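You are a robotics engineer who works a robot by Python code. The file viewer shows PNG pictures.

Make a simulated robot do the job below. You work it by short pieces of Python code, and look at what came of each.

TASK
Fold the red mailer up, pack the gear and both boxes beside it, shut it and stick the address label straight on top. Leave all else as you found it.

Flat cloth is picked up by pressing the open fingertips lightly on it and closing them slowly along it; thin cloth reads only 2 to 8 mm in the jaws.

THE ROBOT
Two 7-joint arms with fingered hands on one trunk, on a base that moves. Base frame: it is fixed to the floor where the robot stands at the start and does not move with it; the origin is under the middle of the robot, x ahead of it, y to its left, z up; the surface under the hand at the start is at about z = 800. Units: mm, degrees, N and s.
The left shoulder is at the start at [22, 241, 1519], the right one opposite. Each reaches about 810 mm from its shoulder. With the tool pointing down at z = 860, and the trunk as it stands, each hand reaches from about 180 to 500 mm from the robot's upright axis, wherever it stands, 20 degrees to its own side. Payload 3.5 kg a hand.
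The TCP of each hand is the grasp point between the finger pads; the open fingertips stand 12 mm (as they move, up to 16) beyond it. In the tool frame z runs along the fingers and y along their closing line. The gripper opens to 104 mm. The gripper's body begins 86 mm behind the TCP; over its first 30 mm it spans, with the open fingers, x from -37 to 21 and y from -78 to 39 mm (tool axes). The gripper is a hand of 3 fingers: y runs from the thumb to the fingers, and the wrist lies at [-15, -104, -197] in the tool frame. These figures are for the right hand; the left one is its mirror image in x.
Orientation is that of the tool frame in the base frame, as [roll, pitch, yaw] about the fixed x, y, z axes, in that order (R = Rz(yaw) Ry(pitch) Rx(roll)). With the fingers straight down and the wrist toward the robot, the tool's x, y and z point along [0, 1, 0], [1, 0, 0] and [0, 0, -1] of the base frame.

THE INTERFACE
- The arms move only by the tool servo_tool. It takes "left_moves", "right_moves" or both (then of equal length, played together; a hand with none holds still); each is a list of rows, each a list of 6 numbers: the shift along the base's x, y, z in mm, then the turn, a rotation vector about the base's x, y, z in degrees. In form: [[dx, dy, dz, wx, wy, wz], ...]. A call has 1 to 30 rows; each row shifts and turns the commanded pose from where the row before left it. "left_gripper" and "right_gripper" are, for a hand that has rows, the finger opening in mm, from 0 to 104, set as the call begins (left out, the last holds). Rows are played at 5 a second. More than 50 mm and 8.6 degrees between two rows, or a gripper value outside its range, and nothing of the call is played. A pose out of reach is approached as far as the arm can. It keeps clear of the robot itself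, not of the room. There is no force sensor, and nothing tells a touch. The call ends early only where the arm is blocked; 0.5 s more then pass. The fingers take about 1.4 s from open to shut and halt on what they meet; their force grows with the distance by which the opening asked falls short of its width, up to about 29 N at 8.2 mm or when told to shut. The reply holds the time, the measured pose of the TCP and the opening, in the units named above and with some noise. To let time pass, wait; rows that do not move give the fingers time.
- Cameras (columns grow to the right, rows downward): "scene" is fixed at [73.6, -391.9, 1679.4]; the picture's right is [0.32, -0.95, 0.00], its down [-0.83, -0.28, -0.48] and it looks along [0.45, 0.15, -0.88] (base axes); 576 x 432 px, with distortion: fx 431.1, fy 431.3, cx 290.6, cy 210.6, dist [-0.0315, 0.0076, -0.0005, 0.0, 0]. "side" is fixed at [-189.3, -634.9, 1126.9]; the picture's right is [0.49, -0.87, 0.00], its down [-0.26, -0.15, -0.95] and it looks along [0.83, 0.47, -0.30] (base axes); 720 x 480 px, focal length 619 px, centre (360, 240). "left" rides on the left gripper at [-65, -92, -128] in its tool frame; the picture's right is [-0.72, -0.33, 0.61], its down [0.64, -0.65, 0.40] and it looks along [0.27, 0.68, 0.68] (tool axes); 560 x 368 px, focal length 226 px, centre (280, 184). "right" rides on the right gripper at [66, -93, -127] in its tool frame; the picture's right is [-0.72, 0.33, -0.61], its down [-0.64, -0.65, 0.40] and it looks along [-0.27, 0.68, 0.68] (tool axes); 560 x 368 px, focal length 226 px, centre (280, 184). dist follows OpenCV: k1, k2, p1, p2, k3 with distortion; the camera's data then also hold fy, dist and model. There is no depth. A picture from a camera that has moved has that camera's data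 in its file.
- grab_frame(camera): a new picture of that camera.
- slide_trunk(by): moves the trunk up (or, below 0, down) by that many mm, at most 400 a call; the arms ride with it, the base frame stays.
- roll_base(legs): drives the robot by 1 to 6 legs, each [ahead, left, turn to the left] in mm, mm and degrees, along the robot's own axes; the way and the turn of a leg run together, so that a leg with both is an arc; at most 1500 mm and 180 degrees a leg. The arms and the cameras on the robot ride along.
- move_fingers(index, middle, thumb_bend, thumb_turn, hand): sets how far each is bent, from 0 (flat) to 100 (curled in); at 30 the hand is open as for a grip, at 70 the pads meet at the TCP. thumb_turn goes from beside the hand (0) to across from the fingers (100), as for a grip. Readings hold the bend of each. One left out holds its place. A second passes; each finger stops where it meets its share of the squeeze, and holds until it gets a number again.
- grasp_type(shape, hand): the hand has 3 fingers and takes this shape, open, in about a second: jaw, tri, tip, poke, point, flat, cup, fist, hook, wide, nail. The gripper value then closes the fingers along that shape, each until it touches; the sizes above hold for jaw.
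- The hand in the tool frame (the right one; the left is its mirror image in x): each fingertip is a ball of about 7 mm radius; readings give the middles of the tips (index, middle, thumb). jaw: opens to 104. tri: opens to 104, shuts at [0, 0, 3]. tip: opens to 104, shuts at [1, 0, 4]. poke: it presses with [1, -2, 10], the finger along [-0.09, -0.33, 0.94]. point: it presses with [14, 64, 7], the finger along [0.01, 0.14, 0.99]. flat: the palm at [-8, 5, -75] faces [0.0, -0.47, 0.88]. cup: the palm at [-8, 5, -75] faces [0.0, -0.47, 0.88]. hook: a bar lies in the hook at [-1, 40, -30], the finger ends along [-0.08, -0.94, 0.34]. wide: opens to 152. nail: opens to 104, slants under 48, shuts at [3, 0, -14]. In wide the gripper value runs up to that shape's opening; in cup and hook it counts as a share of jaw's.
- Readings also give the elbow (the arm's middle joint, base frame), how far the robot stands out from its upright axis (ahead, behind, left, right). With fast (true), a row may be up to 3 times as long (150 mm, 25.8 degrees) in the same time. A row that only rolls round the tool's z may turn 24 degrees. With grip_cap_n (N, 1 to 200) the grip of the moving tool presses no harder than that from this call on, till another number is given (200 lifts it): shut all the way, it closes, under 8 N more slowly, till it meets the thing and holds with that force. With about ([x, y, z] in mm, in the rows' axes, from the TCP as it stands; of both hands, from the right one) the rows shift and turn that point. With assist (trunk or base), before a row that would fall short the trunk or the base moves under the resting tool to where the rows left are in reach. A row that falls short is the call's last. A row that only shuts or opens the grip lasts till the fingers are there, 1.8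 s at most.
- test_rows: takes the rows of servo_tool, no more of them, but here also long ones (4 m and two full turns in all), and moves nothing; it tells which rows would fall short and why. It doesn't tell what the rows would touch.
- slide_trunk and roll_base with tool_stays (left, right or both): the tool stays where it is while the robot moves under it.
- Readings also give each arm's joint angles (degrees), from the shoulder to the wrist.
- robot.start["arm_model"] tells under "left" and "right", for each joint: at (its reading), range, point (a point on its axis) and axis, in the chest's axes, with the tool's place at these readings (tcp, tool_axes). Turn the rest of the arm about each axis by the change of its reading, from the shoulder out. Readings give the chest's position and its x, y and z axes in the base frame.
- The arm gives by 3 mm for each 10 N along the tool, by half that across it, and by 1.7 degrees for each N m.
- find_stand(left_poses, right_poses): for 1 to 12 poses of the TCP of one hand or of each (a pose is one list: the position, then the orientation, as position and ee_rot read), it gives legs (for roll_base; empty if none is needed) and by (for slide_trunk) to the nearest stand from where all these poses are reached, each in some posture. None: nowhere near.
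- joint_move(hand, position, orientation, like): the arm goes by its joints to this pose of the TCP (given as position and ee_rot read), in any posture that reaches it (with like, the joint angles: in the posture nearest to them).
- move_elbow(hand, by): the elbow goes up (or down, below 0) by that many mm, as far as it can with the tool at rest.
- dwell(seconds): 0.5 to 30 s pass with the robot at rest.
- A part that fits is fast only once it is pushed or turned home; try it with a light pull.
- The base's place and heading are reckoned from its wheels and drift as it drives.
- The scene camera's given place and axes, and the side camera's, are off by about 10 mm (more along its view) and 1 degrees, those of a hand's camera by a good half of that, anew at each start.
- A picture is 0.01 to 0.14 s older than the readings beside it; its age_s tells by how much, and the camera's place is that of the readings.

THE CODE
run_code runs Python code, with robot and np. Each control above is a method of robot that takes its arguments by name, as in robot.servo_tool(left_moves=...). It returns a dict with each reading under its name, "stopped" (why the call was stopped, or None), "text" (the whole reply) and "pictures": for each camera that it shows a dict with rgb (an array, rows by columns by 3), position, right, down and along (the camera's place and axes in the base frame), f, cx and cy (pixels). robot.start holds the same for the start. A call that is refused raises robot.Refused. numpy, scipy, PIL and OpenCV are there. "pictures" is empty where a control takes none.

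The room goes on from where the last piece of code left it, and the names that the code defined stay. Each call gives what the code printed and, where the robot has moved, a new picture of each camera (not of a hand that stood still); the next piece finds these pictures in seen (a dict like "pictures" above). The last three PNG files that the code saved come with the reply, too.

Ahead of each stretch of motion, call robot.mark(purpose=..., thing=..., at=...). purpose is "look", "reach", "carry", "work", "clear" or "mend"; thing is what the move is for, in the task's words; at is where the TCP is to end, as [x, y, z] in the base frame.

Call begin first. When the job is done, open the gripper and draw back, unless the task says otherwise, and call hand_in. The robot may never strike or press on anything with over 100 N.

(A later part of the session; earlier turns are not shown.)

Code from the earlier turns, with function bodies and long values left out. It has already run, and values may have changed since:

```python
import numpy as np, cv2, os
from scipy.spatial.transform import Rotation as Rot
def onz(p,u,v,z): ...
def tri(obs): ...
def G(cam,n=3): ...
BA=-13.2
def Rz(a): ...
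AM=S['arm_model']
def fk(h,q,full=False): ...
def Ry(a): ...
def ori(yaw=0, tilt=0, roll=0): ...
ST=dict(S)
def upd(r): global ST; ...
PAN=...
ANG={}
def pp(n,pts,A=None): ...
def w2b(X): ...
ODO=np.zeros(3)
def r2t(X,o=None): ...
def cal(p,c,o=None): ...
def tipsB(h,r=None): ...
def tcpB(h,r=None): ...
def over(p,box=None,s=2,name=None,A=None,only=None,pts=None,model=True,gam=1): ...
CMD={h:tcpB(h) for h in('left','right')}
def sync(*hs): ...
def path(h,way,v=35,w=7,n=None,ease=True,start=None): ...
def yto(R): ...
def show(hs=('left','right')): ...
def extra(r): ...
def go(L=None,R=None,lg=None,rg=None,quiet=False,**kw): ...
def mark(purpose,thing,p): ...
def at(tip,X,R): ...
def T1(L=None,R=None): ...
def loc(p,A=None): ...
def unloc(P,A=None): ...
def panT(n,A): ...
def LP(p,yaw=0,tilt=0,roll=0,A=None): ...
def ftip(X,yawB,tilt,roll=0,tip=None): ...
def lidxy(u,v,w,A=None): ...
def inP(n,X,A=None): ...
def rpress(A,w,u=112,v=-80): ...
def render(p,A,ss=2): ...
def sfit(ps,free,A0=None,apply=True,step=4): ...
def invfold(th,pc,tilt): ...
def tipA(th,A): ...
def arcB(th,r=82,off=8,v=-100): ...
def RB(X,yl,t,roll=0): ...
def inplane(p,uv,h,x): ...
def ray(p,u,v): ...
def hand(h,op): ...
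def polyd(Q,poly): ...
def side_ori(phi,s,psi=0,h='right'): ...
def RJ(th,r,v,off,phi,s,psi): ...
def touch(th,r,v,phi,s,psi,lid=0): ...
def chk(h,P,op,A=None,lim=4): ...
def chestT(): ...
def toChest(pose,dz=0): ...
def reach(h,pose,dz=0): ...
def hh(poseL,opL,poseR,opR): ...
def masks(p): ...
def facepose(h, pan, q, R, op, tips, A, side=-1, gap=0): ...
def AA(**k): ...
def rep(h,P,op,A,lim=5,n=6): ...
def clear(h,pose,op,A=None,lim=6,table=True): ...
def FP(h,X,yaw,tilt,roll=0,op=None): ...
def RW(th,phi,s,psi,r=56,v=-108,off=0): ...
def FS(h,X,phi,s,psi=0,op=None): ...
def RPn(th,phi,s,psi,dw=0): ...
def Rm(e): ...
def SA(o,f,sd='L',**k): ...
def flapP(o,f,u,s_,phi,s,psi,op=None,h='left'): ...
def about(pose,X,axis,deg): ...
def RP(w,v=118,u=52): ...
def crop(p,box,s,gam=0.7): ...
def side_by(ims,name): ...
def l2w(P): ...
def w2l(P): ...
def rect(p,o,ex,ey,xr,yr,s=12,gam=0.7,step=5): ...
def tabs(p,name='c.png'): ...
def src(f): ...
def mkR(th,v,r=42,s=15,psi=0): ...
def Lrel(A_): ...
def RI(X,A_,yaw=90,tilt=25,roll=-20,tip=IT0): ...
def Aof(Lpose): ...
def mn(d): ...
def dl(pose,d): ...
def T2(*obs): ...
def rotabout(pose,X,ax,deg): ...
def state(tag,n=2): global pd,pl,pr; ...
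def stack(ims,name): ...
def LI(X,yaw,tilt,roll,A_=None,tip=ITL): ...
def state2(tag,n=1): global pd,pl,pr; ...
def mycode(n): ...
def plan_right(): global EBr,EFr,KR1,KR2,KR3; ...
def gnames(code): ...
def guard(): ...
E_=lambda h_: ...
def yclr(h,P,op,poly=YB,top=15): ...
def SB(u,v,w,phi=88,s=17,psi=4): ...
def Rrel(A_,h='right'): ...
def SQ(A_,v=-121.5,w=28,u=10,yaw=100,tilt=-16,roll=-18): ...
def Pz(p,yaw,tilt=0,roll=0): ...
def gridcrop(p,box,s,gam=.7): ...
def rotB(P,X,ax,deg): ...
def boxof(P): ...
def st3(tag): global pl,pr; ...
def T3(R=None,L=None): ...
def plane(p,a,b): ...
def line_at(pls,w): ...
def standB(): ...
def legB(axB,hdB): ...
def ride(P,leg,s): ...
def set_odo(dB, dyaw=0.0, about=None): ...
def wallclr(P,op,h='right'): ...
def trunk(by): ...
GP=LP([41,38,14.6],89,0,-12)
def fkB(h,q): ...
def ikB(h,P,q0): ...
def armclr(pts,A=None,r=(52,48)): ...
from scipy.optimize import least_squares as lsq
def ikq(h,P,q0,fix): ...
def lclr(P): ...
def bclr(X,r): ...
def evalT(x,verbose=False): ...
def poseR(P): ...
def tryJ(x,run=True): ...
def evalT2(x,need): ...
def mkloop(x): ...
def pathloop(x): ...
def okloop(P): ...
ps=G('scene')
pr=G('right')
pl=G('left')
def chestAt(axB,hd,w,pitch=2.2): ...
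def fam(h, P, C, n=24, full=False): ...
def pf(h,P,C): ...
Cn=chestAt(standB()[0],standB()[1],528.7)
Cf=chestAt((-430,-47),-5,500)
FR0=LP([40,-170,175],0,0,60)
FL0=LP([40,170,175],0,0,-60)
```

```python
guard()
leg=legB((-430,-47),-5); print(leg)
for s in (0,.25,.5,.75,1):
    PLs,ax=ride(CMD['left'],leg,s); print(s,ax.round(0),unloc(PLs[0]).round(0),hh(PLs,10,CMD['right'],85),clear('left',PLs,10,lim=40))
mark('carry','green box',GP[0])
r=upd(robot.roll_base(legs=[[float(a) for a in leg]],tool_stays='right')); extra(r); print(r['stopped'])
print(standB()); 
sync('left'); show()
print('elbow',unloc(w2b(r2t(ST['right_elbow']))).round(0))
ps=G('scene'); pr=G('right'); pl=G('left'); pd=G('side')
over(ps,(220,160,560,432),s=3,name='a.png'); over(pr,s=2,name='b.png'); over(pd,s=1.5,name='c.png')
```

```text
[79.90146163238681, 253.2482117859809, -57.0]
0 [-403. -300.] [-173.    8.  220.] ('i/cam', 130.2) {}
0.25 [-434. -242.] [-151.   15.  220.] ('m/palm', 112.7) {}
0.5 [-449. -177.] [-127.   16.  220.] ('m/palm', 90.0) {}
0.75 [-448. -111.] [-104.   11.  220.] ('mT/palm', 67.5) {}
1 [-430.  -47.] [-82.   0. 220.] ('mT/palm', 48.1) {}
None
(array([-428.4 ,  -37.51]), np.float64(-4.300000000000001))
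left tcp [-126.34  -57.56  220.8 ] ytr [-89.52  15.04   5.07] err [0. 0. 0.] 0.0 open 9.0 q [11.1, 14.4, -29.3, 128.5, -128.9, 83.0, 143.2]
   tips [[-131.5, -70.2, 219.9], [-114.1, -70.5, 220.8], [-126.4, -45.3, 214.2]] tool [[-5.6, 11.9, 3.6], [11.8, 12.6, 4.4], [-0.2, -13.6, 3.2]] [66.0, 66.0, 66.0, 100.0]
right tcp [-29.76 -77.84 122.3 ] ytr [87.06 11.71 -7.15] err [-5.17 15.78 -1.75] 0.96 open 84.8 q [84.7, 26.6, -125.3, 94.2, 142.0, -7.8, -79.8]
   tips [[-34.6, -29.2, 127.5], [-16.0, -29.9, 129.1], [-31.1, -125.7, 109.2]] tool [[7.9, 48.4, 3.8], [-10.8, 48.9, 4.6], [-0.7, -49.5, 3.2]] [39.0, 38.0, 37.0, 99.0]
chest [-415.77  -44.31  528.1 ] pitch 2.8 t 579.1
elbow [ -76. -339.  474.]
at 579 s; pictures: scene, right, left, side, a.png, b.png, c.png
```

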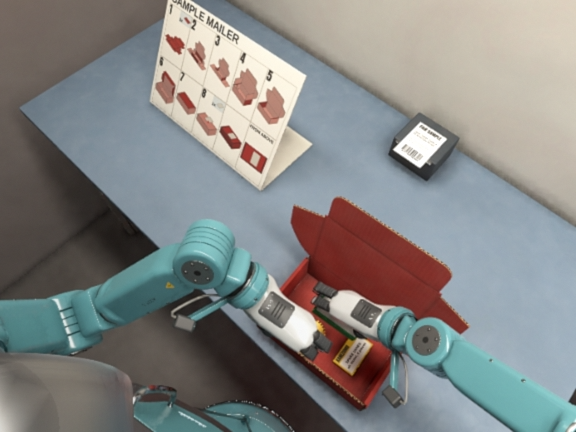

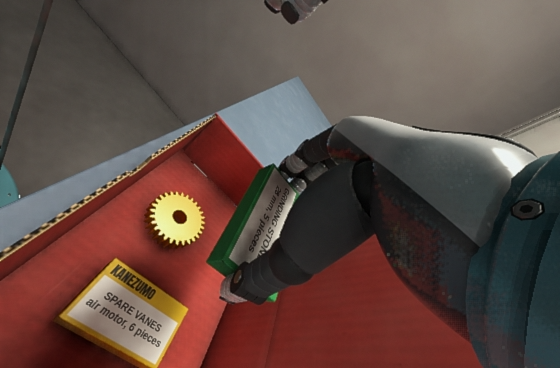

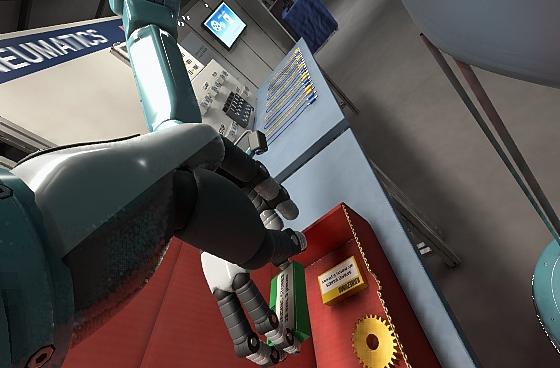

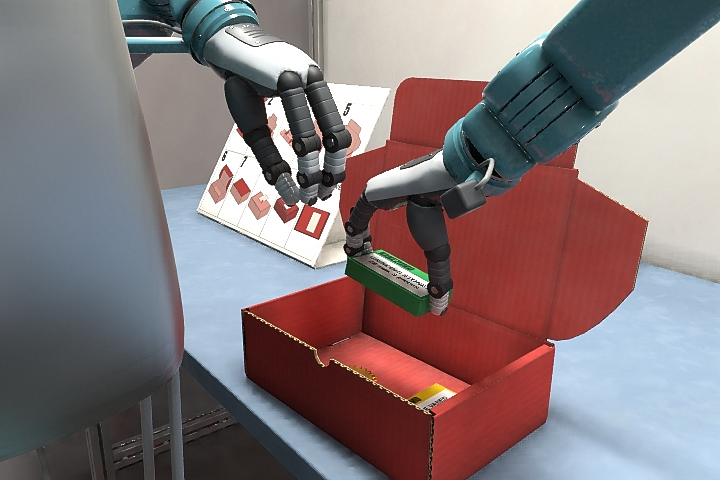

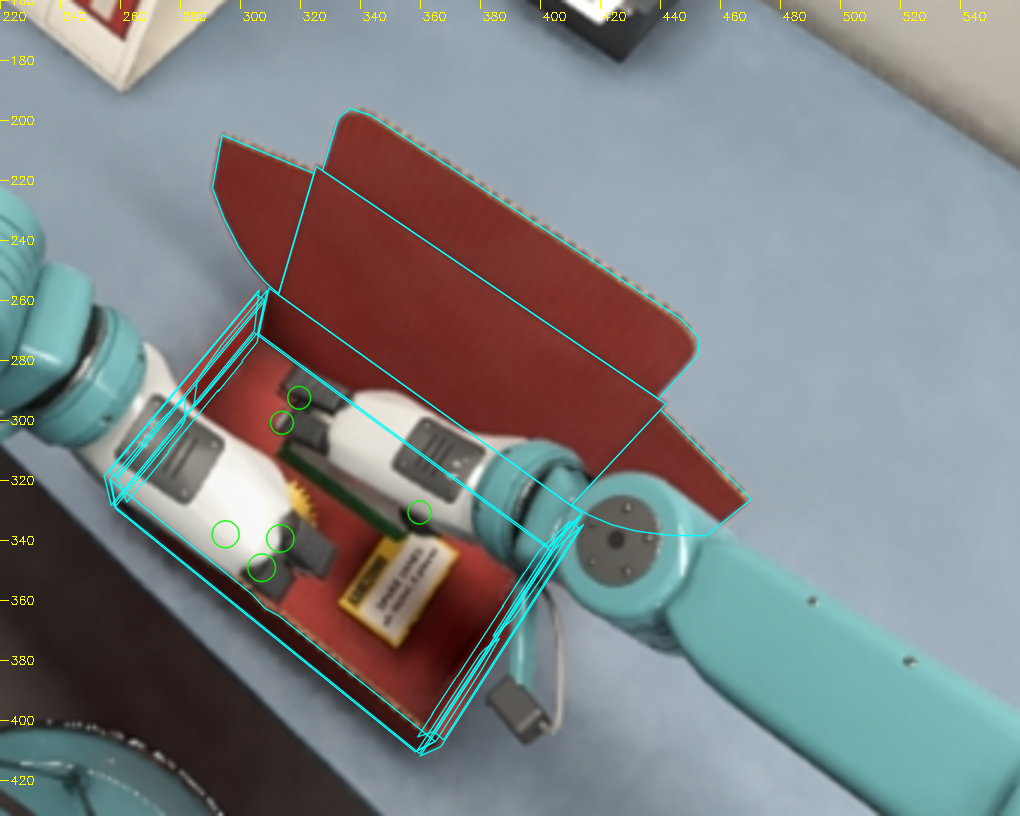

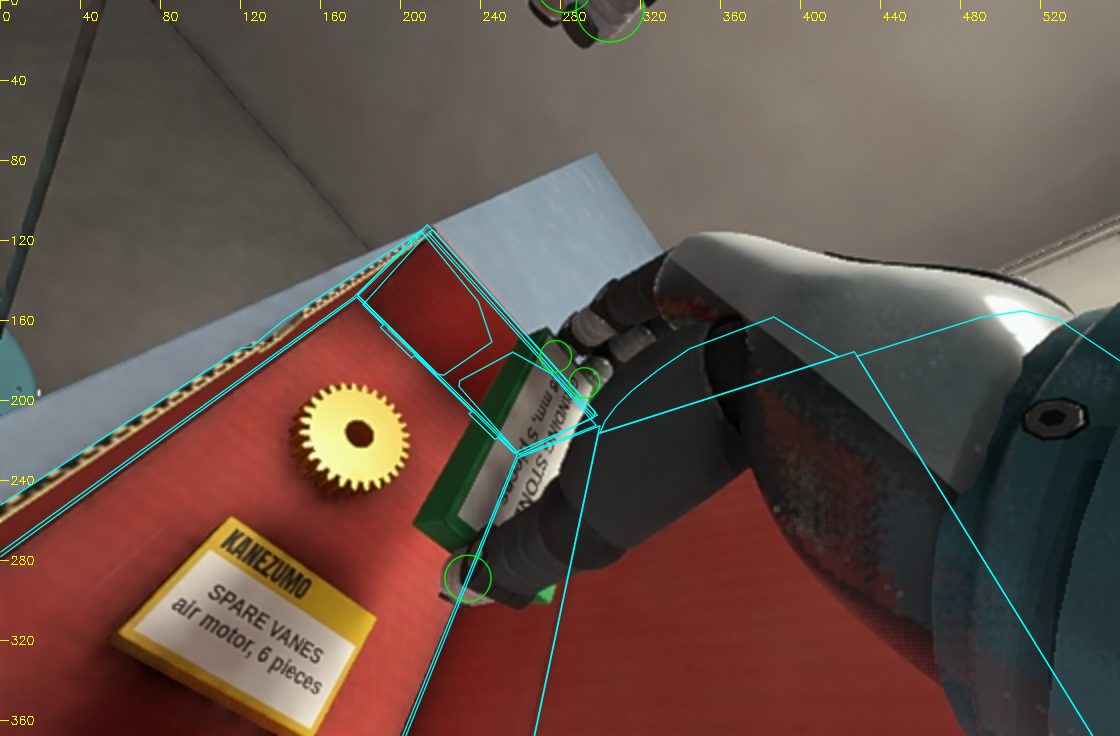

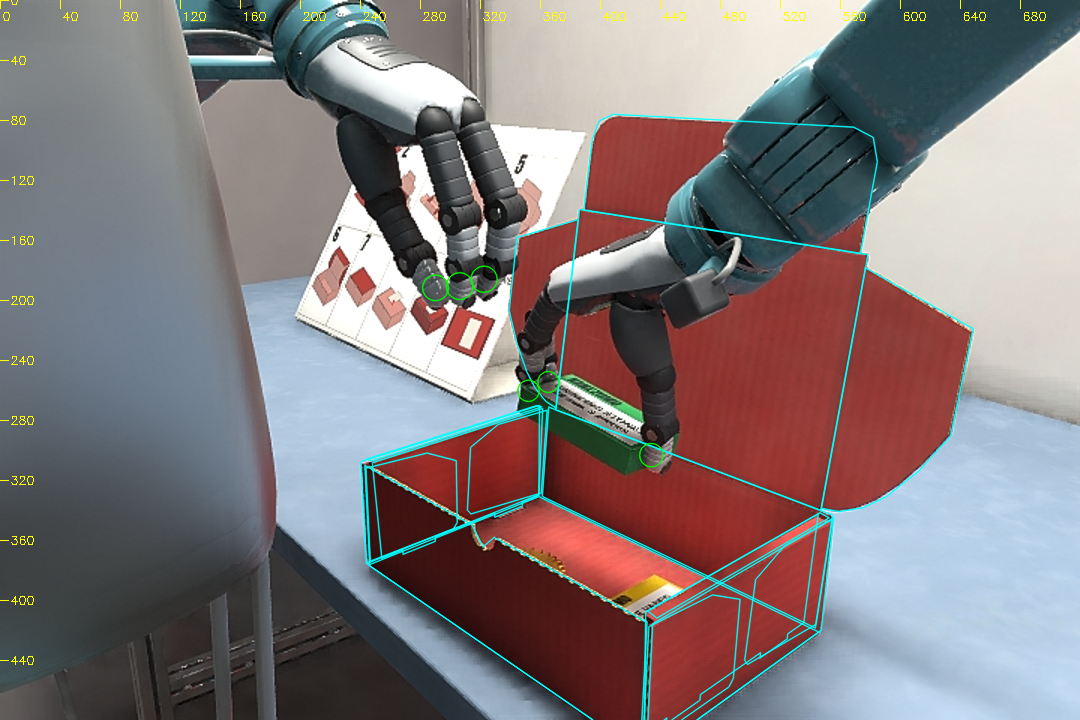

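```python
guard()
sync()
print(src(cal)); print(src(masks)); print(src(render))
A1=sfit([ps,pd],['du','dv','yaw','lid'],apply=False)
A2=sfit([pr],['du','dv','yaw'],apply=False)
A3=sfit([pl],['du','dv','yaw'],apply=False)
over(pl,s=2,name='a.png')
side_by([crop(pd,(260,150,470,330),4,0.8)],'b.png')
```

```text
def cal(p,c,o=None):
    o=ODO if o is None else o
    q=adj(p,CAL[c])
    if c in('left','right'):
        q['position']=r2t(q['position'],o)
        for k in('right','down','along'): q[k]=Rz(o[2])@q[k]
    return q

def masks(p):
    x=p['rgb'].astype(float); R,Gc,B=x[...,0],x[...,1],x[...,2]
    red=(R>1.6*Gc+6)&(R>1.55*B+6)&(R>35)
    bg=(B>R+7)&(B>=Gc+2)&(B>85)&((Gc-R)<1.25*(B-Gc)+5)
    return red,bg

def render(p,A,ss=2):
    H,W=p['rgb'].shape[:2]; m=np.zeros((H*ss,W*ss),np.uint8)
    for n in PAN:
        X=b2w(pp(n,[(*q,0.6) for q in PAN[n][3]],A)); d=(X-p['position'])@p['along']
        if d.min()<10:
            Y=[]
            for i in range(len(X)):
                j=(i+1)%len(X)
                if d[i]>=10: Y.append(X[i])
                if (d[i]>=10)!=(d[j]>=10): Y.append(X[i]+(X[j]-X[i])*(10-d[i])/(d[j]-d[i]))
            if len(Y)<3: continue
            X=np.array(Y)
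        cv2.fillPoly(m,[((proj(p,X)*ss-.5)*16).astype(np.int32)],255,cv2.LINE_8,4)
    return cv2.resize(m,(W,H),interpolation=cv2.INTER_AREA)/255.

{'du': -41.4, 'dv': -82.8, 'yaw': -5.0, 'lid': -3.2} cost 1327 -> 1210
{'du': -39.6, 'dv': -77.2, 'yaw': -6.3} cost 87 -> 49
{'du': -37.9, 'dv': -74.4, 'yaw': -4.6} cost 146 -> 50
at 579 s; pictures: a.png, b.png
```

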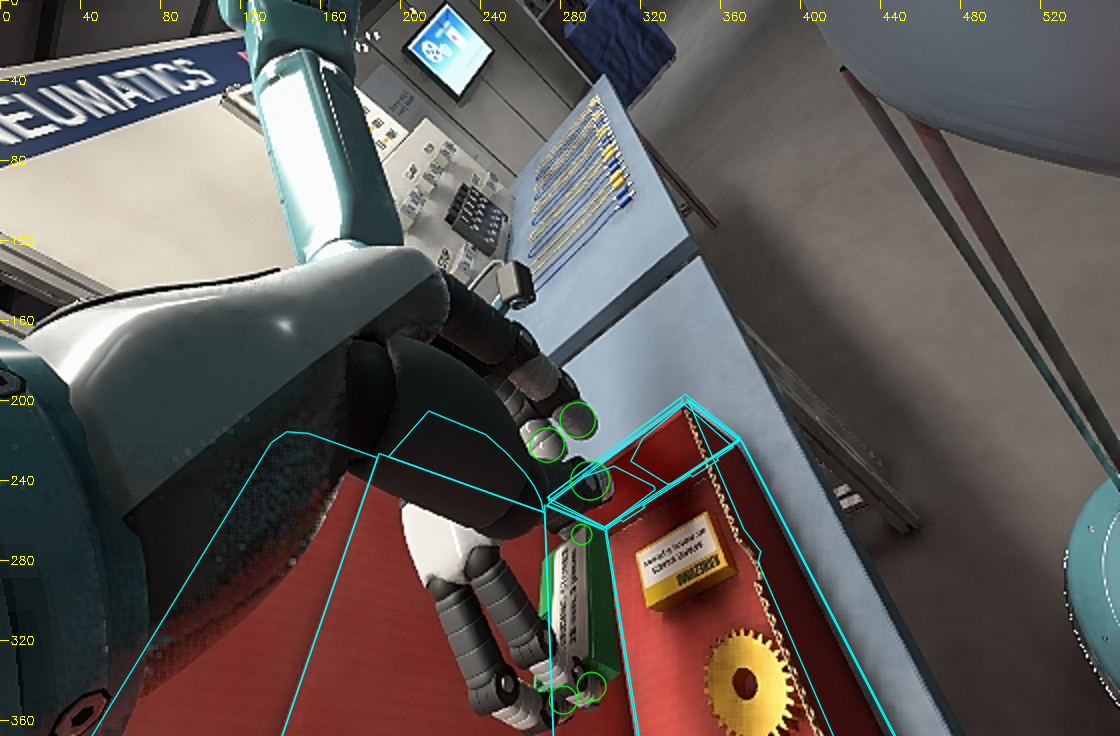

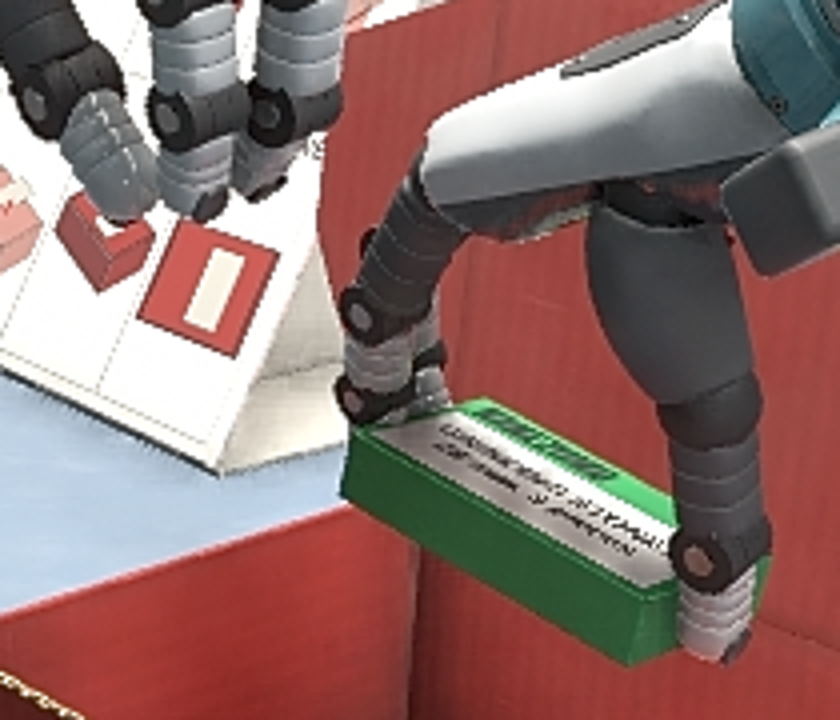

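```python
guard()
set_odo([-2.6,-6.2],0.2,about=[-42,-82,0]); ANG.update(du=-41.6,dv=-82.4)
pr=G('right'); pl=G('left'); pd=G('side'); ps=G('scene')
C=[]
for a,b in (((420.3,298.5),(231.5,272.5)),((418,316.3),(206.5,261.5)),((345.5,274),(265,166.5))):
    X,e=tri([(pd,*a),(pr,*b)]); X=w2b(X); C.append(X); P,R=tcpB('right'); t=R.T@(X-P)
    print(unloc(X).round(1),e,'tool',t.round(1),'at GP',unloc(GP[0]+GP[1]@t).round(1))
print(unloc(GP[0]),yto(GP[1]))
over(pr,(40,90,340,368),s=3,name='a.png'); over(pl,(240,180,480,368),s=4,name='b.png')
rect(ps,[0,0,20],[0,-1,0],[1,0,0],(-130,130),(-90,90),s=4,step=10).save('c.png')
```

```text
[  0.6 -42.7 116.6] [array([4.1, 1.2]), array([ 0.3, -6.7])] tool [ 10.  -41.8  -4.2] at GP [29.4 -3.2 16.6]
[ -9.7 -44.  104.7] [array([-0.9, -0.4]), array([-0.2,  1.4])] tool [ 21.7 -45.1   5.9] at GP [20.  -6.4  4.3]
[-14.6  46.3 122.4] [array([-1.5, -2.9]), array([-2.3,  2.7])] tool [23.  47.   6.8] at GP [20.5 85.8  3.1]
[40.77 38.38 14.6 ] [ 83.9  -0.  -12. ]
at 579 s; pictures: a.png, b.png, c.png
```

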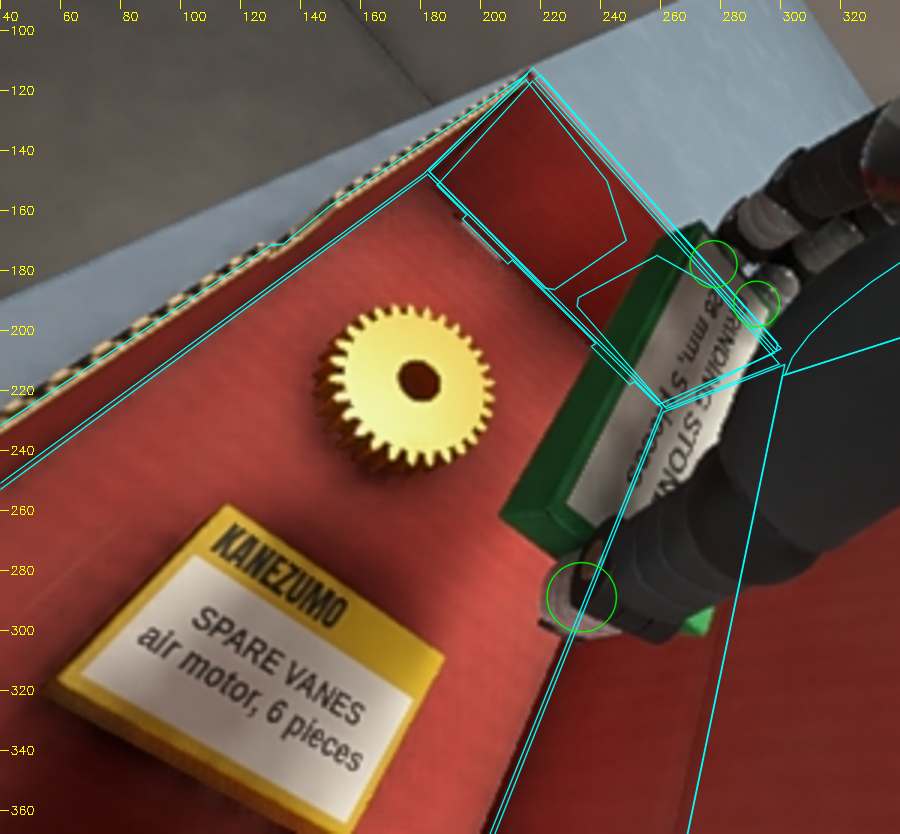

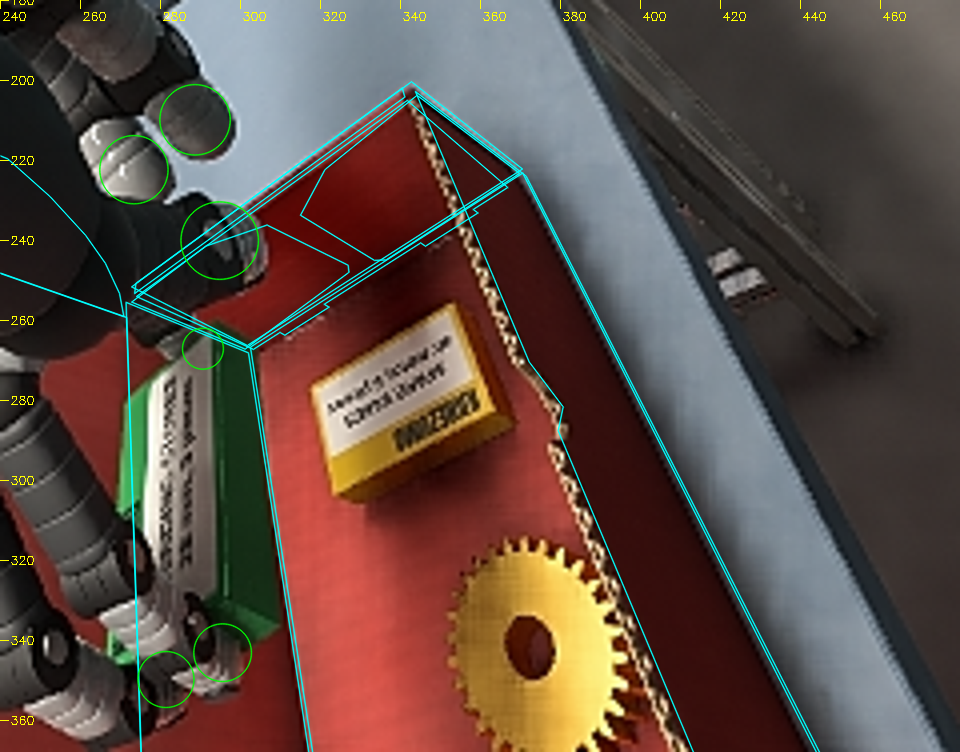

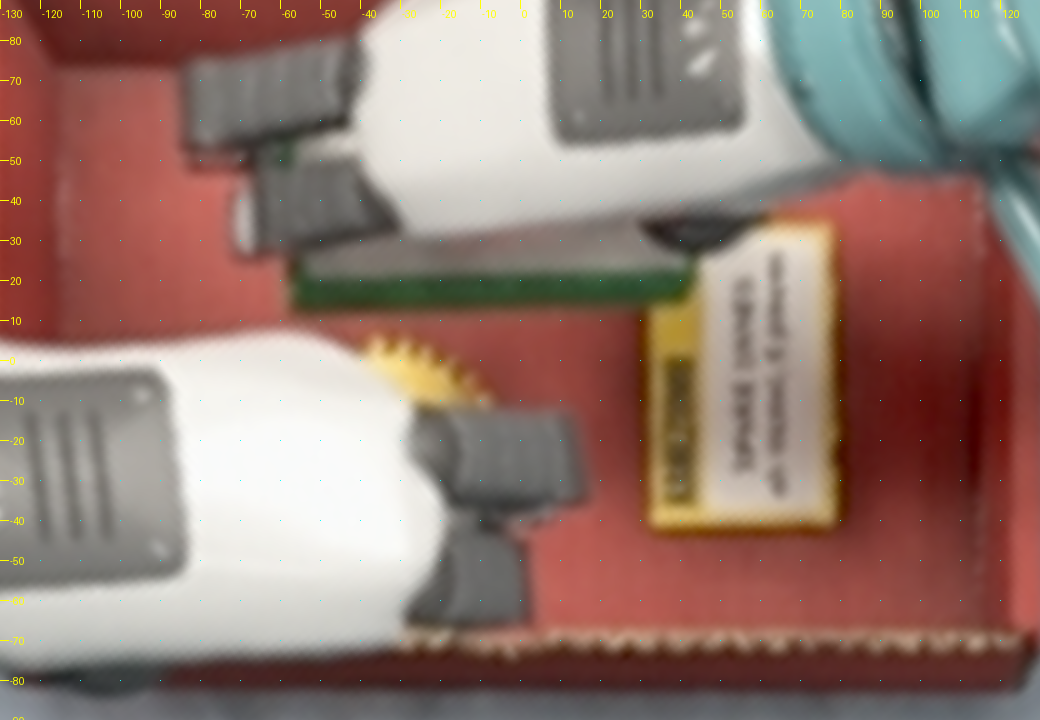

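```python
guard()
GP=LP([40,37,14.2],89,0,-12)
def follow(h,P,q0=None,wq=(1,1,1,1,1,1,1)):
    # min-norm joint tracking, with joint limits
    q=np.array(ST[h+'_joint angles'] if q0 is None else q0,float); out=[]; lo,hi=np.array(AM[h]['range']).T
    for Pi in P:
        p_,R_=toChest(Pi); qp=q.copy()
        def f(x):
            p,R=fk(h,x); return np.r_[p-p_,200*Rot.from_matrix(R@R_.T).as_rotvec(),.03*(x-qp)*wq]
        so=lsq(f,np.clip(q,lo+.01,hi-.01),bounds=(lo,hi)); q=so.x; out.append((q.copy(),np.linalg.norm(so.fun[:6])))
    return out
Rp=path('right',[LP([34,24,80],90,4,-11),LP([40,37,35],89,0,-12),GP],v=16,w=4)
for (q,e),P in zip(follow('right',Rp),Rp): print(unloc(P[0]).round(0),q.round(0),round(e,1),clear('right',P,87,lim=8),armclr(fkB('right',q)[1]))
print(T1(R=Rp))
# flap contact orientation search (right hand; left mirrored)
def LO(yaw,tilt,roll,h='right'):
    s=1 if h=='right' else -1; return Rz(ANG['yaw'])@ori(s*yaw,tilt,s*roll)
def fpose(h,th,ph,o,xy=(62,54),gap=0,op=104):
    A=AA(lid=th+90-ANG['B'],dR=ph,dL=ph); s=-1 if h=='right' else 1
    return facepose(h,'dR' if h=='right' else 'dL',(155+xy[0],s*(115.5+xy[1])),LO(*o,h),op,['iT'],A,gap=gap),A
for o in [(80,35,10),(70,35,15),(60,30,25),(90,40,10),(75,45,0)]:
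    print(o)
    for th,ph in [(-8,0),(15,20),(15,55),(12,90),(40,98)]:
        P,A=fpose('right',th,ph,o); c=clear('right',P,104,A,lim=5); c.pop('iT-dR',None)
        print('   ',th,ph,unloc(P[0]).round(0),round(reach('right',P)),c)
```

```text
[ 15.   4. 116.] [  85.   24. -127.   93.  142.   -6.  -79.] 0.0 {} ('fore-tuck', 64)
[ 21.  10. 108.] [  86.   21. -130.   91.  143.   -4.  -77.] 0.0 {} ('fore-tuck', 59)
[27. 15. 98.] [  87.   17. -132.   88.  144.   -2.  -76.] 0.0 {} ('fore-tuck', 56)
[32. 21. 87.] [  87.   13. -135.   86.  145.   -0.  -75.] 0.0 {} ('fore-tuck', 55)
[35. 26. 74.] [  87.   10. -138.   83.  147.    1.  -73.] 0.0 {} ('fore-tuck', 53)
[38. 32. 61.] [  85.    7. -139.   80.  147.    1.  -73.] 0.0 {} ('fore-lid', 51)
[39. 36. 47.] [  84.    4. -140.   76.  148.    1.  -72.] 0.0 {} ('fore-lid', 49)
[40. 37. 34.] [  82.    2. -141.   74.  148.    1.  -72.] 0.0 {} ('fore-lid', 48)
[40. 37. 23.] [  80.    3. -140.   71.  147.    1.  -73.] 0.0 {} ('fore-lid', 47)
[40. 37. 14.] [  78.    3. -139.   69.  146.   -0.  -74.] 0.0 {'iT-base': 0.8, 'tT-base': 3.1, 'iT-table': 3.4, 'mT-base': 4.4, 'tT-table': 5.7, 'mT-table': 7.0, 'i-base': 7.2} ('fore-lid', 46)
every row is in reach
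(80, 35, 10)
    -8 0 [ 101. -220.  104.] 598 {'i-dR': -3.6}
    15 20 [  58. -219.  101.] 566 {'i-dR': 2.8}
    15 55 [  30. -203.   94.] 545 {'i-dR': 2.9}
    12 90 [  18. -174.   93.] 529 {'mT-dR': 1.2, 'i-dR': 1.7, 'm-dR': 3.0}
    40 98 [   2. -166.   56.] 540 {'mT-sR': -0.6, 'mT-iR': -0.4, 'mT-dR': -0.3, 'm-dR': 0.6, 'i-dR': 1.0, 'iT-sR': 2.2, 'iT-iR': 2.3, 'mT-oR': 4.4}
(70, 35, 15)
    -8 0 [  93. -218.  104.] 580 {'i-dR': -3.4}
    15 20 [  49. -218.  101.] 550 {'i-dR': 3.1}
    15 55 [  21. -202.   93.] 529 {'i-dR': 3.2}
    12 90 [  10. -173.   93.] 513 {'i-dR': 2.0, 'mT-dR': 3.2}
    40 98 [  -6. -165.   56.] 526 {'mT-sR': -2.3, 'mT-iR': -2.0, 'i-dR': 1.2, 'mT-dR': 1.8, 'mT-oR': 2.2, 'iT-sR': 2.2, 'iT-iR': 2.3, 'm-dR': 3.0, 'm-sR': 4.3, 'm-iR': 4.8}
(60, 30, 25)
    -8 0 [  83. -217.  107.] 568 {'i-dR': -0.5}
    15 20 [  40. -217.  104.] 538 {'i-dR': 3.9}
    15 55 [  12. -201.   96.] 517 {'i-dR': 3.7}
    12 90 [   1. -172.   96.] 501 {'i-dR': 2.0, 'mT-dR': 4.6}
    40 98 [ -15. -164.   59.] 514 {'mT-sR': -5.0, 'mT-iR': -4.6, 'mT-oR': -0.6, 'i-dR': 1.1, 'm-sR': 1.7, 'iT-sR': 2.2, 'm-iR': 2.3, 'iT-iR': 2.3, 'm-oR': 3.4, 'mT-dR': 3.5, 'm-dR': 4.6}
(90, 40, 10)
    -8 0 [ 110. -216.  100.] 643 {'i-dR': -1.0}
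    15 20 [  66. -216.   97.] 611 {'i-dR': 3.3}
    15 55 [  39. -200.   89.] 590 {'i-dR': 3.4}
    12 90 [  27. -171.   89.] 574 {'mT-dR': -1.9, 'm-dR': 0.3, 'i-dR': 2.2}
    40 98 [  11. -163.   52.] 585 {'mT-dR': -3.5, 'm-dR': -2.1, 'mT-iR': 1.3, 'mT-sR': 1.3, 'i-dR': 1.4, 'iT-sR': 2.2, 'iT-iR': 2.3}
(75, 45, 0)
    -8 0 [  97. -214.   97.] 578 {'i-dR': -7.2}
    15 20 [  54. -213.   94.] 550 {'i-dR': 1.5}
    15 55 [  26. -198.   86.] 532 {'i-dR': 2.7}
    12 90 [  15. -168.   86.] 516 {'i-dR': 2.7, 'mT-dR': 4.4}
    40 98 [  -1. -161.   49.] 532 {'tT-table': -1.3, 'mT-sR': 1.2, 'mT-iR': 1.6, 'iT-sR': 2.2, 'i-dR': 2.2, 'iT-iR': 2.3, 'mT-dR': 2.6, 't-table': 3.3, 'mT-oR': 4.3, 'm-dR': 4.8}
at 579 s; pictures: scene, side
```

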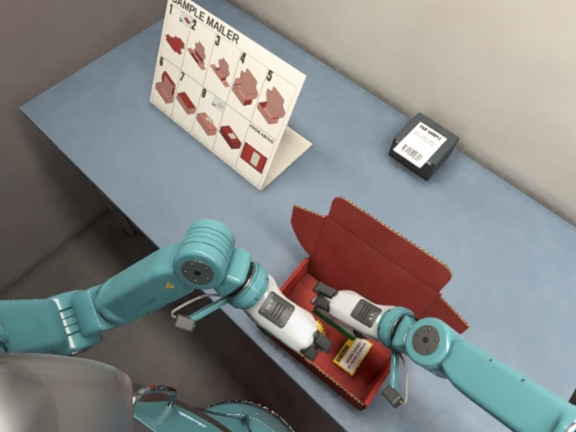

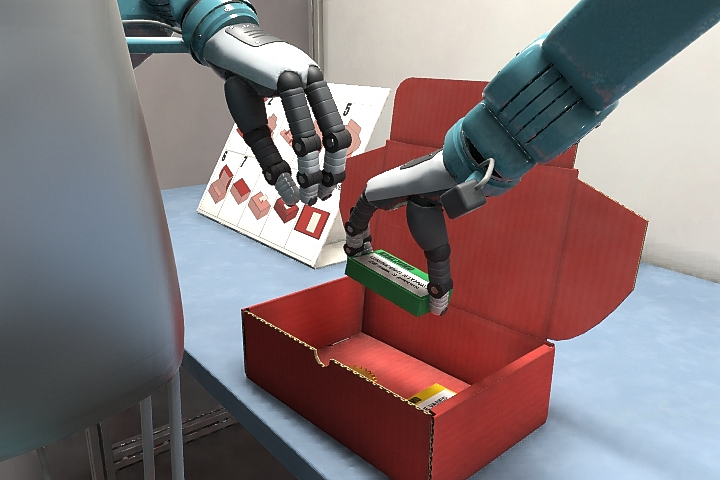

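```python
guard()
print([hh(CMD['left'],10,P,87) for P in Rp[::3]])
mark('carry','green box',GP[0])
r=upd(robot.move_elbow(hand='right',by=-130)); extra(r); print(r['stopped']); show(['right'])
print('elbow',unloc(w2b(r2t(ST['right_elbow']))).round(0))
q=ST['right_joint angles']
ok=np.linalg.norm(tcpB('right')[0]-CMD['right'][0])<5 and q[5]<-15
if ok:
    Rp=path('right',[LP([34,24,80],90,4,-11),LP([40,37,35],89,0,-12),GP],v=16,w=4)
    F_=follow('right',Rp); print(F_[-1],armclr(fkB('right',F_[-1][0])[1]))
    go(R=Rp)
    pr=G('right'); pl=G('left'); pd=G('side'); ps=G('scene')
    over(pr,(100,60,400,330),s=3,name='a.png'); over(pl,(240,180,480,368),s=4,name='b.png')
```

```text
[('mT/palm', 51.5), ('mT/cam', 63.5), ('m/wrist', 55.7), ('m/wrist', 55.5)]
None
right tcp [-32.2  -83.86 122.4 ] ytr [87.24 11.71 -7.05] err [0.17 0.14 0.1 ] 0.1 open 84.0 q [48.9, 32.2, -74.3, 94.2, 82.0, -40.6, -48.7]
   tips [[-35.5, -35.9, 128.0], [-18.4, -36.5, 129.8], [-34.1, -131.9, 109.6]] tool [[6.1, 47.9, 3.5], [-11.1, 48.5, 3.9], [-0.1, -49.7, 2.8]] [39.0, 38.0, 37.0, 98.0]
chest [-415.88  -43.82  527.8 ] pitch 2.8 t 581.0
elbow [-148. -369.  344.]
(array([ 46.94,  14.03, -80.88,  68.81,  64.31, -35.22, -43.69]), np.float64(0.0032344351158793178)) ('fore-lid', 46)
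right tcp [  0.24 -47.86  15.9 ] ytr [ 83.76   0.29 -12.1 ] err [-1.29  1.24  1.7 ] 0.34 open 84.6 q [46.8, 14.0, -80.6, 68.8, 64.5, -35.2, -44.1]
   tips [[0.2, 0.4, 11.4], [17.0, 0.0, 15.1], [-4.5, -97.3, 12.9]] tool [[6.1, 47.9, 3.5], [-11.0, 49.4, 3.4], [-0.1, -49.7, 2.8]] [39.0, 38.0, 37.0, 98.0]
chest [-415.98  -43.85  527.9 ] pitch 2.8 t 583.7
at 584 s; pictures: scene, right, side, a.png, b.png
```

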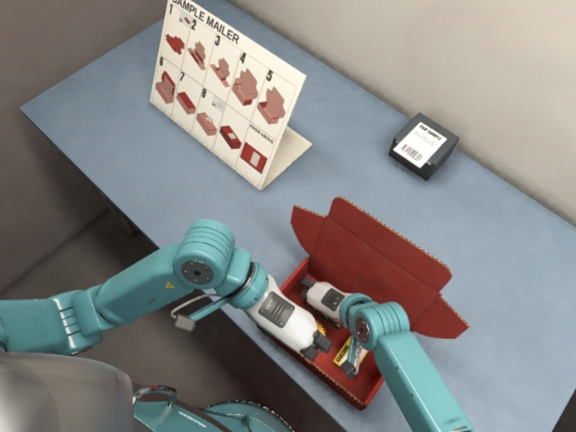

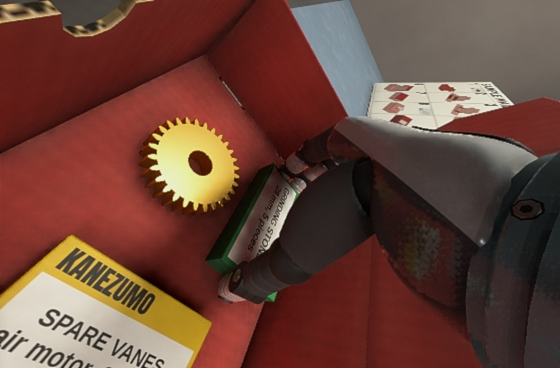

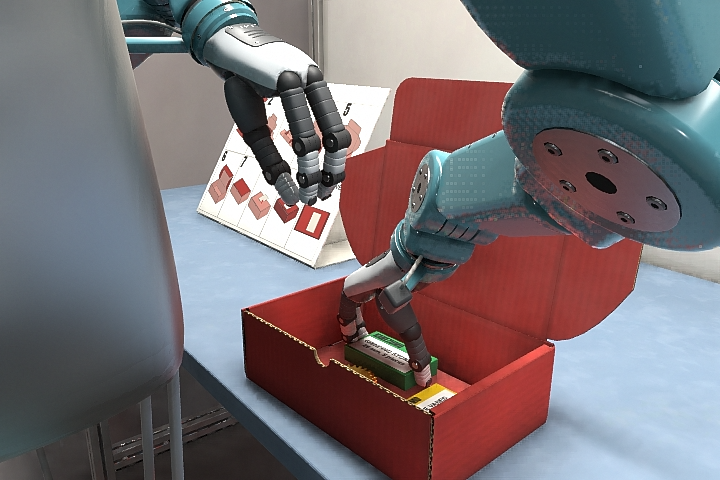

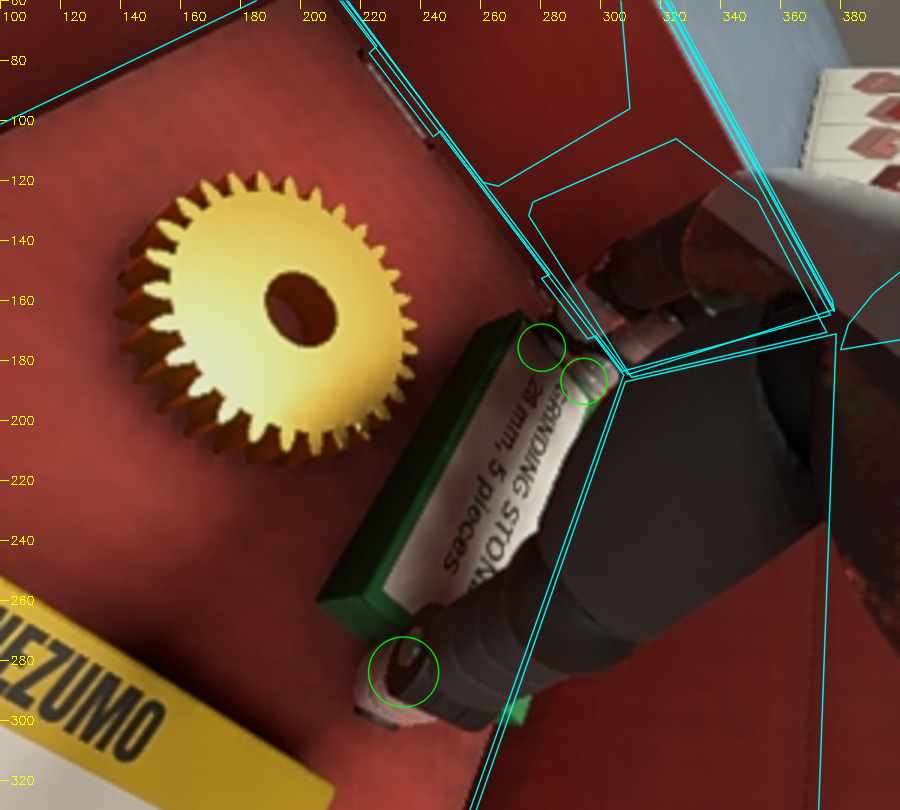

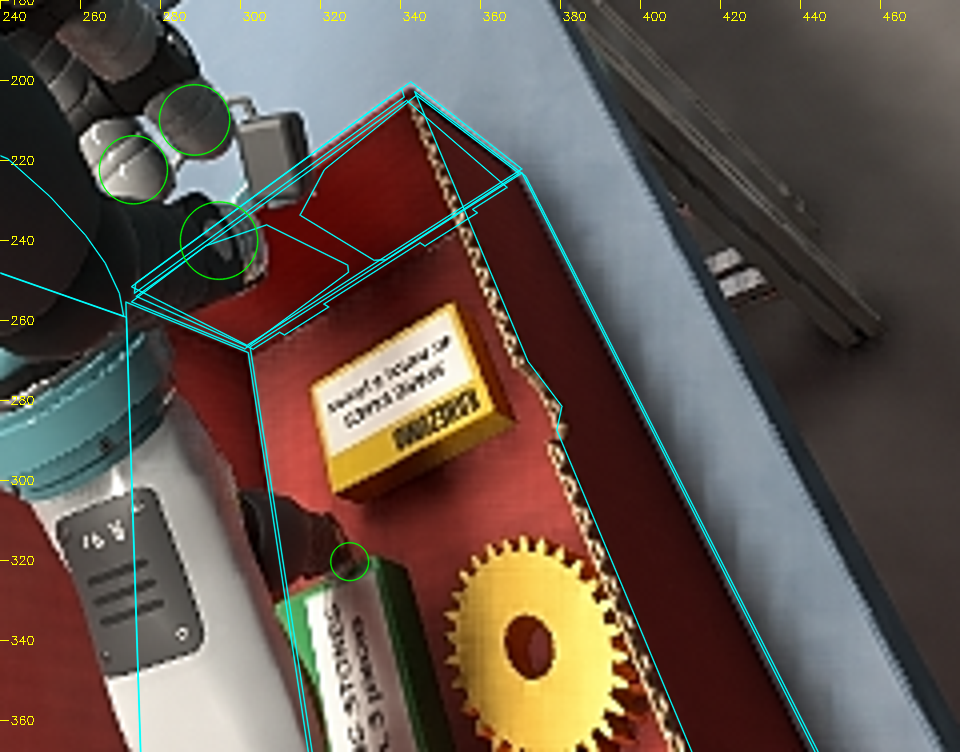

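```python
guard()
Cc=(w2b(r2t(ST['chest position'])),Rz(ODO[2]-BA)@np.array(ST['chest axes']).T)
def qflip(P,q3=-50):
    q,e=ikq('left',P,[25,25,q3,100,-120,60,130],{2:q3}); return q,e
import itertools
res=[]
for o in itertools.product((30,45,60,75),(0,10,20,30),(10,25,40)):
    P,A=fpose('right',-8,0,o,(64,54)); c=clear('right',P,104,A,lim=30); c.pop('iT-dR',None)
    PL,_=fpose('left',-8,0,o,(64,54)); q,e=qflip(PL)
    res.append((o,min(c.items(),key=lambda kv:kv[1]),round(reach('right',P)),q.round(0),round(e)))
for r_ in res:
    if r_[1][1]>1 and r_[2]<570: print(r_)
print()
for o in itertools.product((45,60,75),(20,30,40),(-20,-10,0,10)):
    P,A=fpose('right',38,98,o,(64,54)); c=clear('right',P,104,A,lim=30); c={k:v for k,v in c.items() if not k.startswith('iT')}
    PL,_=fpose('left',38,98,o,(64,54)); q,e=qflip(PL)
    m=min(c.items(),key=lambda kv:kv[1])
    if m[1]>0.5: print(o,m,round(reach('right',P)),q.round(0),round(e))
```

```text
((30, 0, 40), ('i-dR', 3.2), 480, array([ 37.,  46., -50.,  78., -72.,  51., 161.]), 0)
((30, 10, 40), ('i-dR', 2.3), 485, array([ 33.,  47., -50.,  77., -60.,  45., 143.]), 0)
((30, 20, 40), ('i-dR', 1.2), 498, array([ 30.,  46., -50.,  72., -44.,  43., 121.]), 0)
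((45, 0, 25), ('i-dR', 1.9), 482, array([ 43.,  44., -50.,  77., -84.,  60., 152.]), 0)
((45, 0, 40), ('i-dR', 3.7), 529, array([ 46.,  37., -50.,  58., -70.,  71., 143.]), 0)
((45, 10, 40), ('i-dR', 3.0), 536, array([ 43.,  37., -50.,  54., -60.,  68., 129.]), 0)
((45, 20, 40), ('i-dR', 2.2), 549, array([ 42.,  35., -50.,  47., -49.,  69., 113.]), 0)
((45, 30, 40), ('i-dR', 1.5), 568, array([ 43.,  29., -50.,  32., -40.,  77.,  97.]), 0)
((60, 0, 25), ('i-dR', 2.5), 527, array([ 50.,  35., -50.,  59., -81.,  75., 132.]), 0)
((60, 10, 25), ('i-dR', 1.8), 534, array([ 48.,  36., -50.,  55., -70.,  71., 120.]), 0)
((75, 0, 25), ('i-dR', 2.2), 569, array([ 62.,  20., -50.,  28., -85.,  90., 108.]), 0)

(45, 30, 10) ('i-dR', 0.7) 424 [  9.  50. -50.  97. -40.  14.  83.] 0
(45, 40, 0) ('i-dR', 1.0) 436 [   4.   46.  -50.   93. -162.  -18.  194.] 0
(45, 40, 10) ('i-dR', 1.8) 457 [   8.   46.  -50.   87. -188.  -26.  226.] 0
(60, 30, 10) ('i-dR', 0.6) 463 [ 18.  47. -50.  84. -47.  36.  86.] 0
(60, 40, -10) ('i-dR', 0.8) 451 [   7.   46.  -50.   89. -185.  -24.  208.] 0
(60, 40, 0) ('i-dR', 1.4) 471 [  12.   45.  -50.   82. -201.  -33.  231.] 0
(60, 40, 10) ('i-dR', 1.8) 495 [ 17.  42. -50.  73. -29.  45.  65.] 0
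(75, 40, -20) ('i-dR', 1.0) 472 [  12.   45.  -50.   82. -196.  -34.  212.] 0
(75, 40, -10) ('i-dR', 1.3) 489 [ 17.  43. -50.  76. -28.  43.  50.] 0
(75, 40, 0) ('i-dR', 1.6) 511 [ 22.  39. -50.  67. -36.  55.  61.] 0
(75, 40, 10) ('mT-dR', 0.8) 538 [ 29.  34. -50.  54. -41.  68.  68.] 0
at 584 s; pictures: none, as the robot has not moved
```

```python
guard()
OP=98
def tipP(h,pl,o,op=OP,tip='iT'):
    s=1 if h=='right' else -1
    return at(hand(h,op)[tip][0,:3],loc([pl[0],pl[1]*s,pl[2]]),LO(*o,h))
o0=(50,8,35)
PR0,A0_=fpose('right',-8.2,0,o0,(64,54),gap=5,op=OP); PL0,_=fpose('left',-8.2,0,o0,(64,54),gap=5,op=OP)
print(unloc(PR0[0]+PR0[1]@hand('right',OP)['iT'][0,:3]))
wayR=[dl(GP,[0,0,30]),LP([30,25,95],87,4,-10),tipP('right',(5,-50,135),(72,10,2)),tipP('right',(30,-180,142),(58,10,20)),tipP('right',(85,-210,142),o0),tipP('right',(113,-192,140),o0),PR0]
wayL=[tipP('left',(-30,-110,195),(72,12,8)),tipP('left',(35,-190,160),(58,10,22)),tipP('left',(85,-210,144),o0),tipP('left',(113,-192,140),o0),PL0]
Rp=path('right',wayR,v=30,w=5.5); Lp=path('left',wayL,v=30,w=5.5,n=len(Rp)); print(len(Rp))
FR=follow('right',Rp); FL=follow('left',Lp)
for i,(a,b) in enumerate(zip(Lp,Rp)):
    print(i,unloc(b[0]).round(0),FR[i][0].round(0),clear('right',b,OP,lim=7),'| L',unloc(a[0]).round(0),FL[i][0].round(0),round(FL[i][1]),clear('left',a,OP,lim=7),hh(a,OP,b,OP)[1],armclr(fkB('right',FR[i][0])[1])[1])
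print(T1(Lp,Rp))
print('left wrist B',fkB('left',FL[-1][0])[1][5].round(0))
```

```text
[ 108.54 -169.5   137.18]
20
0 [40. 37. 31.] [ 48.  15. -80.  73.  62. -38. -40.] {} | L [-87.  25. 219.] [  11.   16.  -27.  129. -126.   83.  143.] 0 {} 34.4 48
1 [40. 37. 51.] [ 49.  17. -80.  77.  61. -40. -37.] {} | L [-84.  40. 217.] [  10.   18.  -24.  128. -124.   84.  143.] 0 {} 38.7 51
2 [36. 33. 74.] [ 49.  20. -78.  83.  61. -41. -34.] {} | L [-80.  57. 214.] [  10.   19.  -22.  128. -121.   84.  142.] 0 {} 47.8 56
3 [31. 26. 94.] [ 50.  23. -77.  88.  62. -42. -32.] {} | L [-75.  75. 210.] [   9.   21.  -19.  126. -118.   84.  141.] 0 {} 44.6 63
4 [ 24.  14. 104.] [ 49.  27. -76.  92.  62. -43. -29.] {} | L [-69.  94. 206.] [   9.   23.  -16.  124. -115.   85.  140.] 0 {} 38.0 69
5 [ 14.  -8. 112.] [ 47.  32. -74.  97.  63. -42. -26.] {} | L [-63. 114. 201.] [   9.   24.  -14.  122. -112.   85.  139.] 0 {} 42.1 80
6 [  4. -36. 119.] [ 46.  38. -73. 102.  66. -41. -25.] {} | L [-55. 134. 195.] [   9.   26.  -11.  119. -110.   86.  138.] 0 {} 64.7 98
7 [ -4. -68. 125.] [ 44.  44. -71. 106.  71. -39. -26.] {} | L [-46. 153. 190.] [  10.   27.   -9.  115. -108.   86.  137.] 0 {} 105.6 120
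8 [  -7. -100.  128.] [ 43.  50. -69. 107.  77. -37. -30.] {} | L [-37. 173. 183.] [  11.   28.   -7.  111. -105.   87.  136.] 0 {} 152.8 130
9 [  -4. -130.  130.] [ 41.  53. -67. 105.  88. -38. -36.] {} | L [-25. 195. 174.] [  12.   29.   -6.  105. -103.   87.  135.] 0 {} 203.9 138
10 [  -1. -164.  132.] [ 39.  56. -63. 101.  99. -40. -44.] {} | L [-12. 216. 165.] [  14.   29.   -5.   98. -101.   88.  134.] 0 {} 258.7 154
11 [   2. -196.  133.] [ 37.  59. -60.  97. 108. -44. -50.] {} | L [  2. 233. 156.] [  17.   29.   -4.   91. -101.   89.  133.] 0 {} 309.3 174
12 [   5. -221.  133.] [ 36.  60. -57.  92. 114. -48. -53.] {} | L [ 15. 242. 150.] [  20.   29.   -4.   84. -100.   89.  133.] 0 {} 346.9 192
13 [   9. -237.  134.] [ 36.  59. -56.  87. 119. -52. -54.] {} | L [ 26. 249. 145.] [  24.   28.   -5.   77. -100.   90.  132.] 0 {} 371.6 204
14 [  21. -248.  134.] [ 38.  57. -55.  79. 122. -57. -55.] {} | L [ 38. 253. 140.] [ 27.  27.  -5.  69. -99.  91. 132.] 0 {} 390.4 211
15 [  38. -255.  134.] [ 41.  53. -55.  70. 124. -63. -55.] {} | L [ 49. 256. 137.] [ 32.  26.  -6.  61. -99.  92. 131.] 0 {} 402.3 215
16 [  54. -257.  134.] [ 44.  48. -55.  60. 125. -68. -55.] {} | L [ 64. 255. 134.] [  36.   25.   -7.   53. -100.   92.  129.] 0 {} 404.1 216
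17 [  76. -248.  133.] [ 48.  43. -56.  53. 124. -70. -56.] {} | L [ 81. 244. 132.] [  40.   23.   -9.   47. -101.   90.  127.] 0 {} 383.8 205
18 [  82. -234.  131.] [ 49.  41. -57.  52. 123. -69. -56.] {} | L [ 83. 231. 131.] [  40.   21.   -9.   48. -102.   89.  128.] 0 {} 357.5 192
19 [  78. -216.  129.] [ 48.  41. -57.  56. 123. -66. -53.] {'iT-dR': 5.0} | L [ 78. 216. 129.] [  38.   21.   -9.   52. -102.   88.  130.] 0 {'iT-dL': 5.0} 325.0 174
every row is in reach
left wrist B [ 87. 300. 266.]
at 584 s; pictures: scene, side
```

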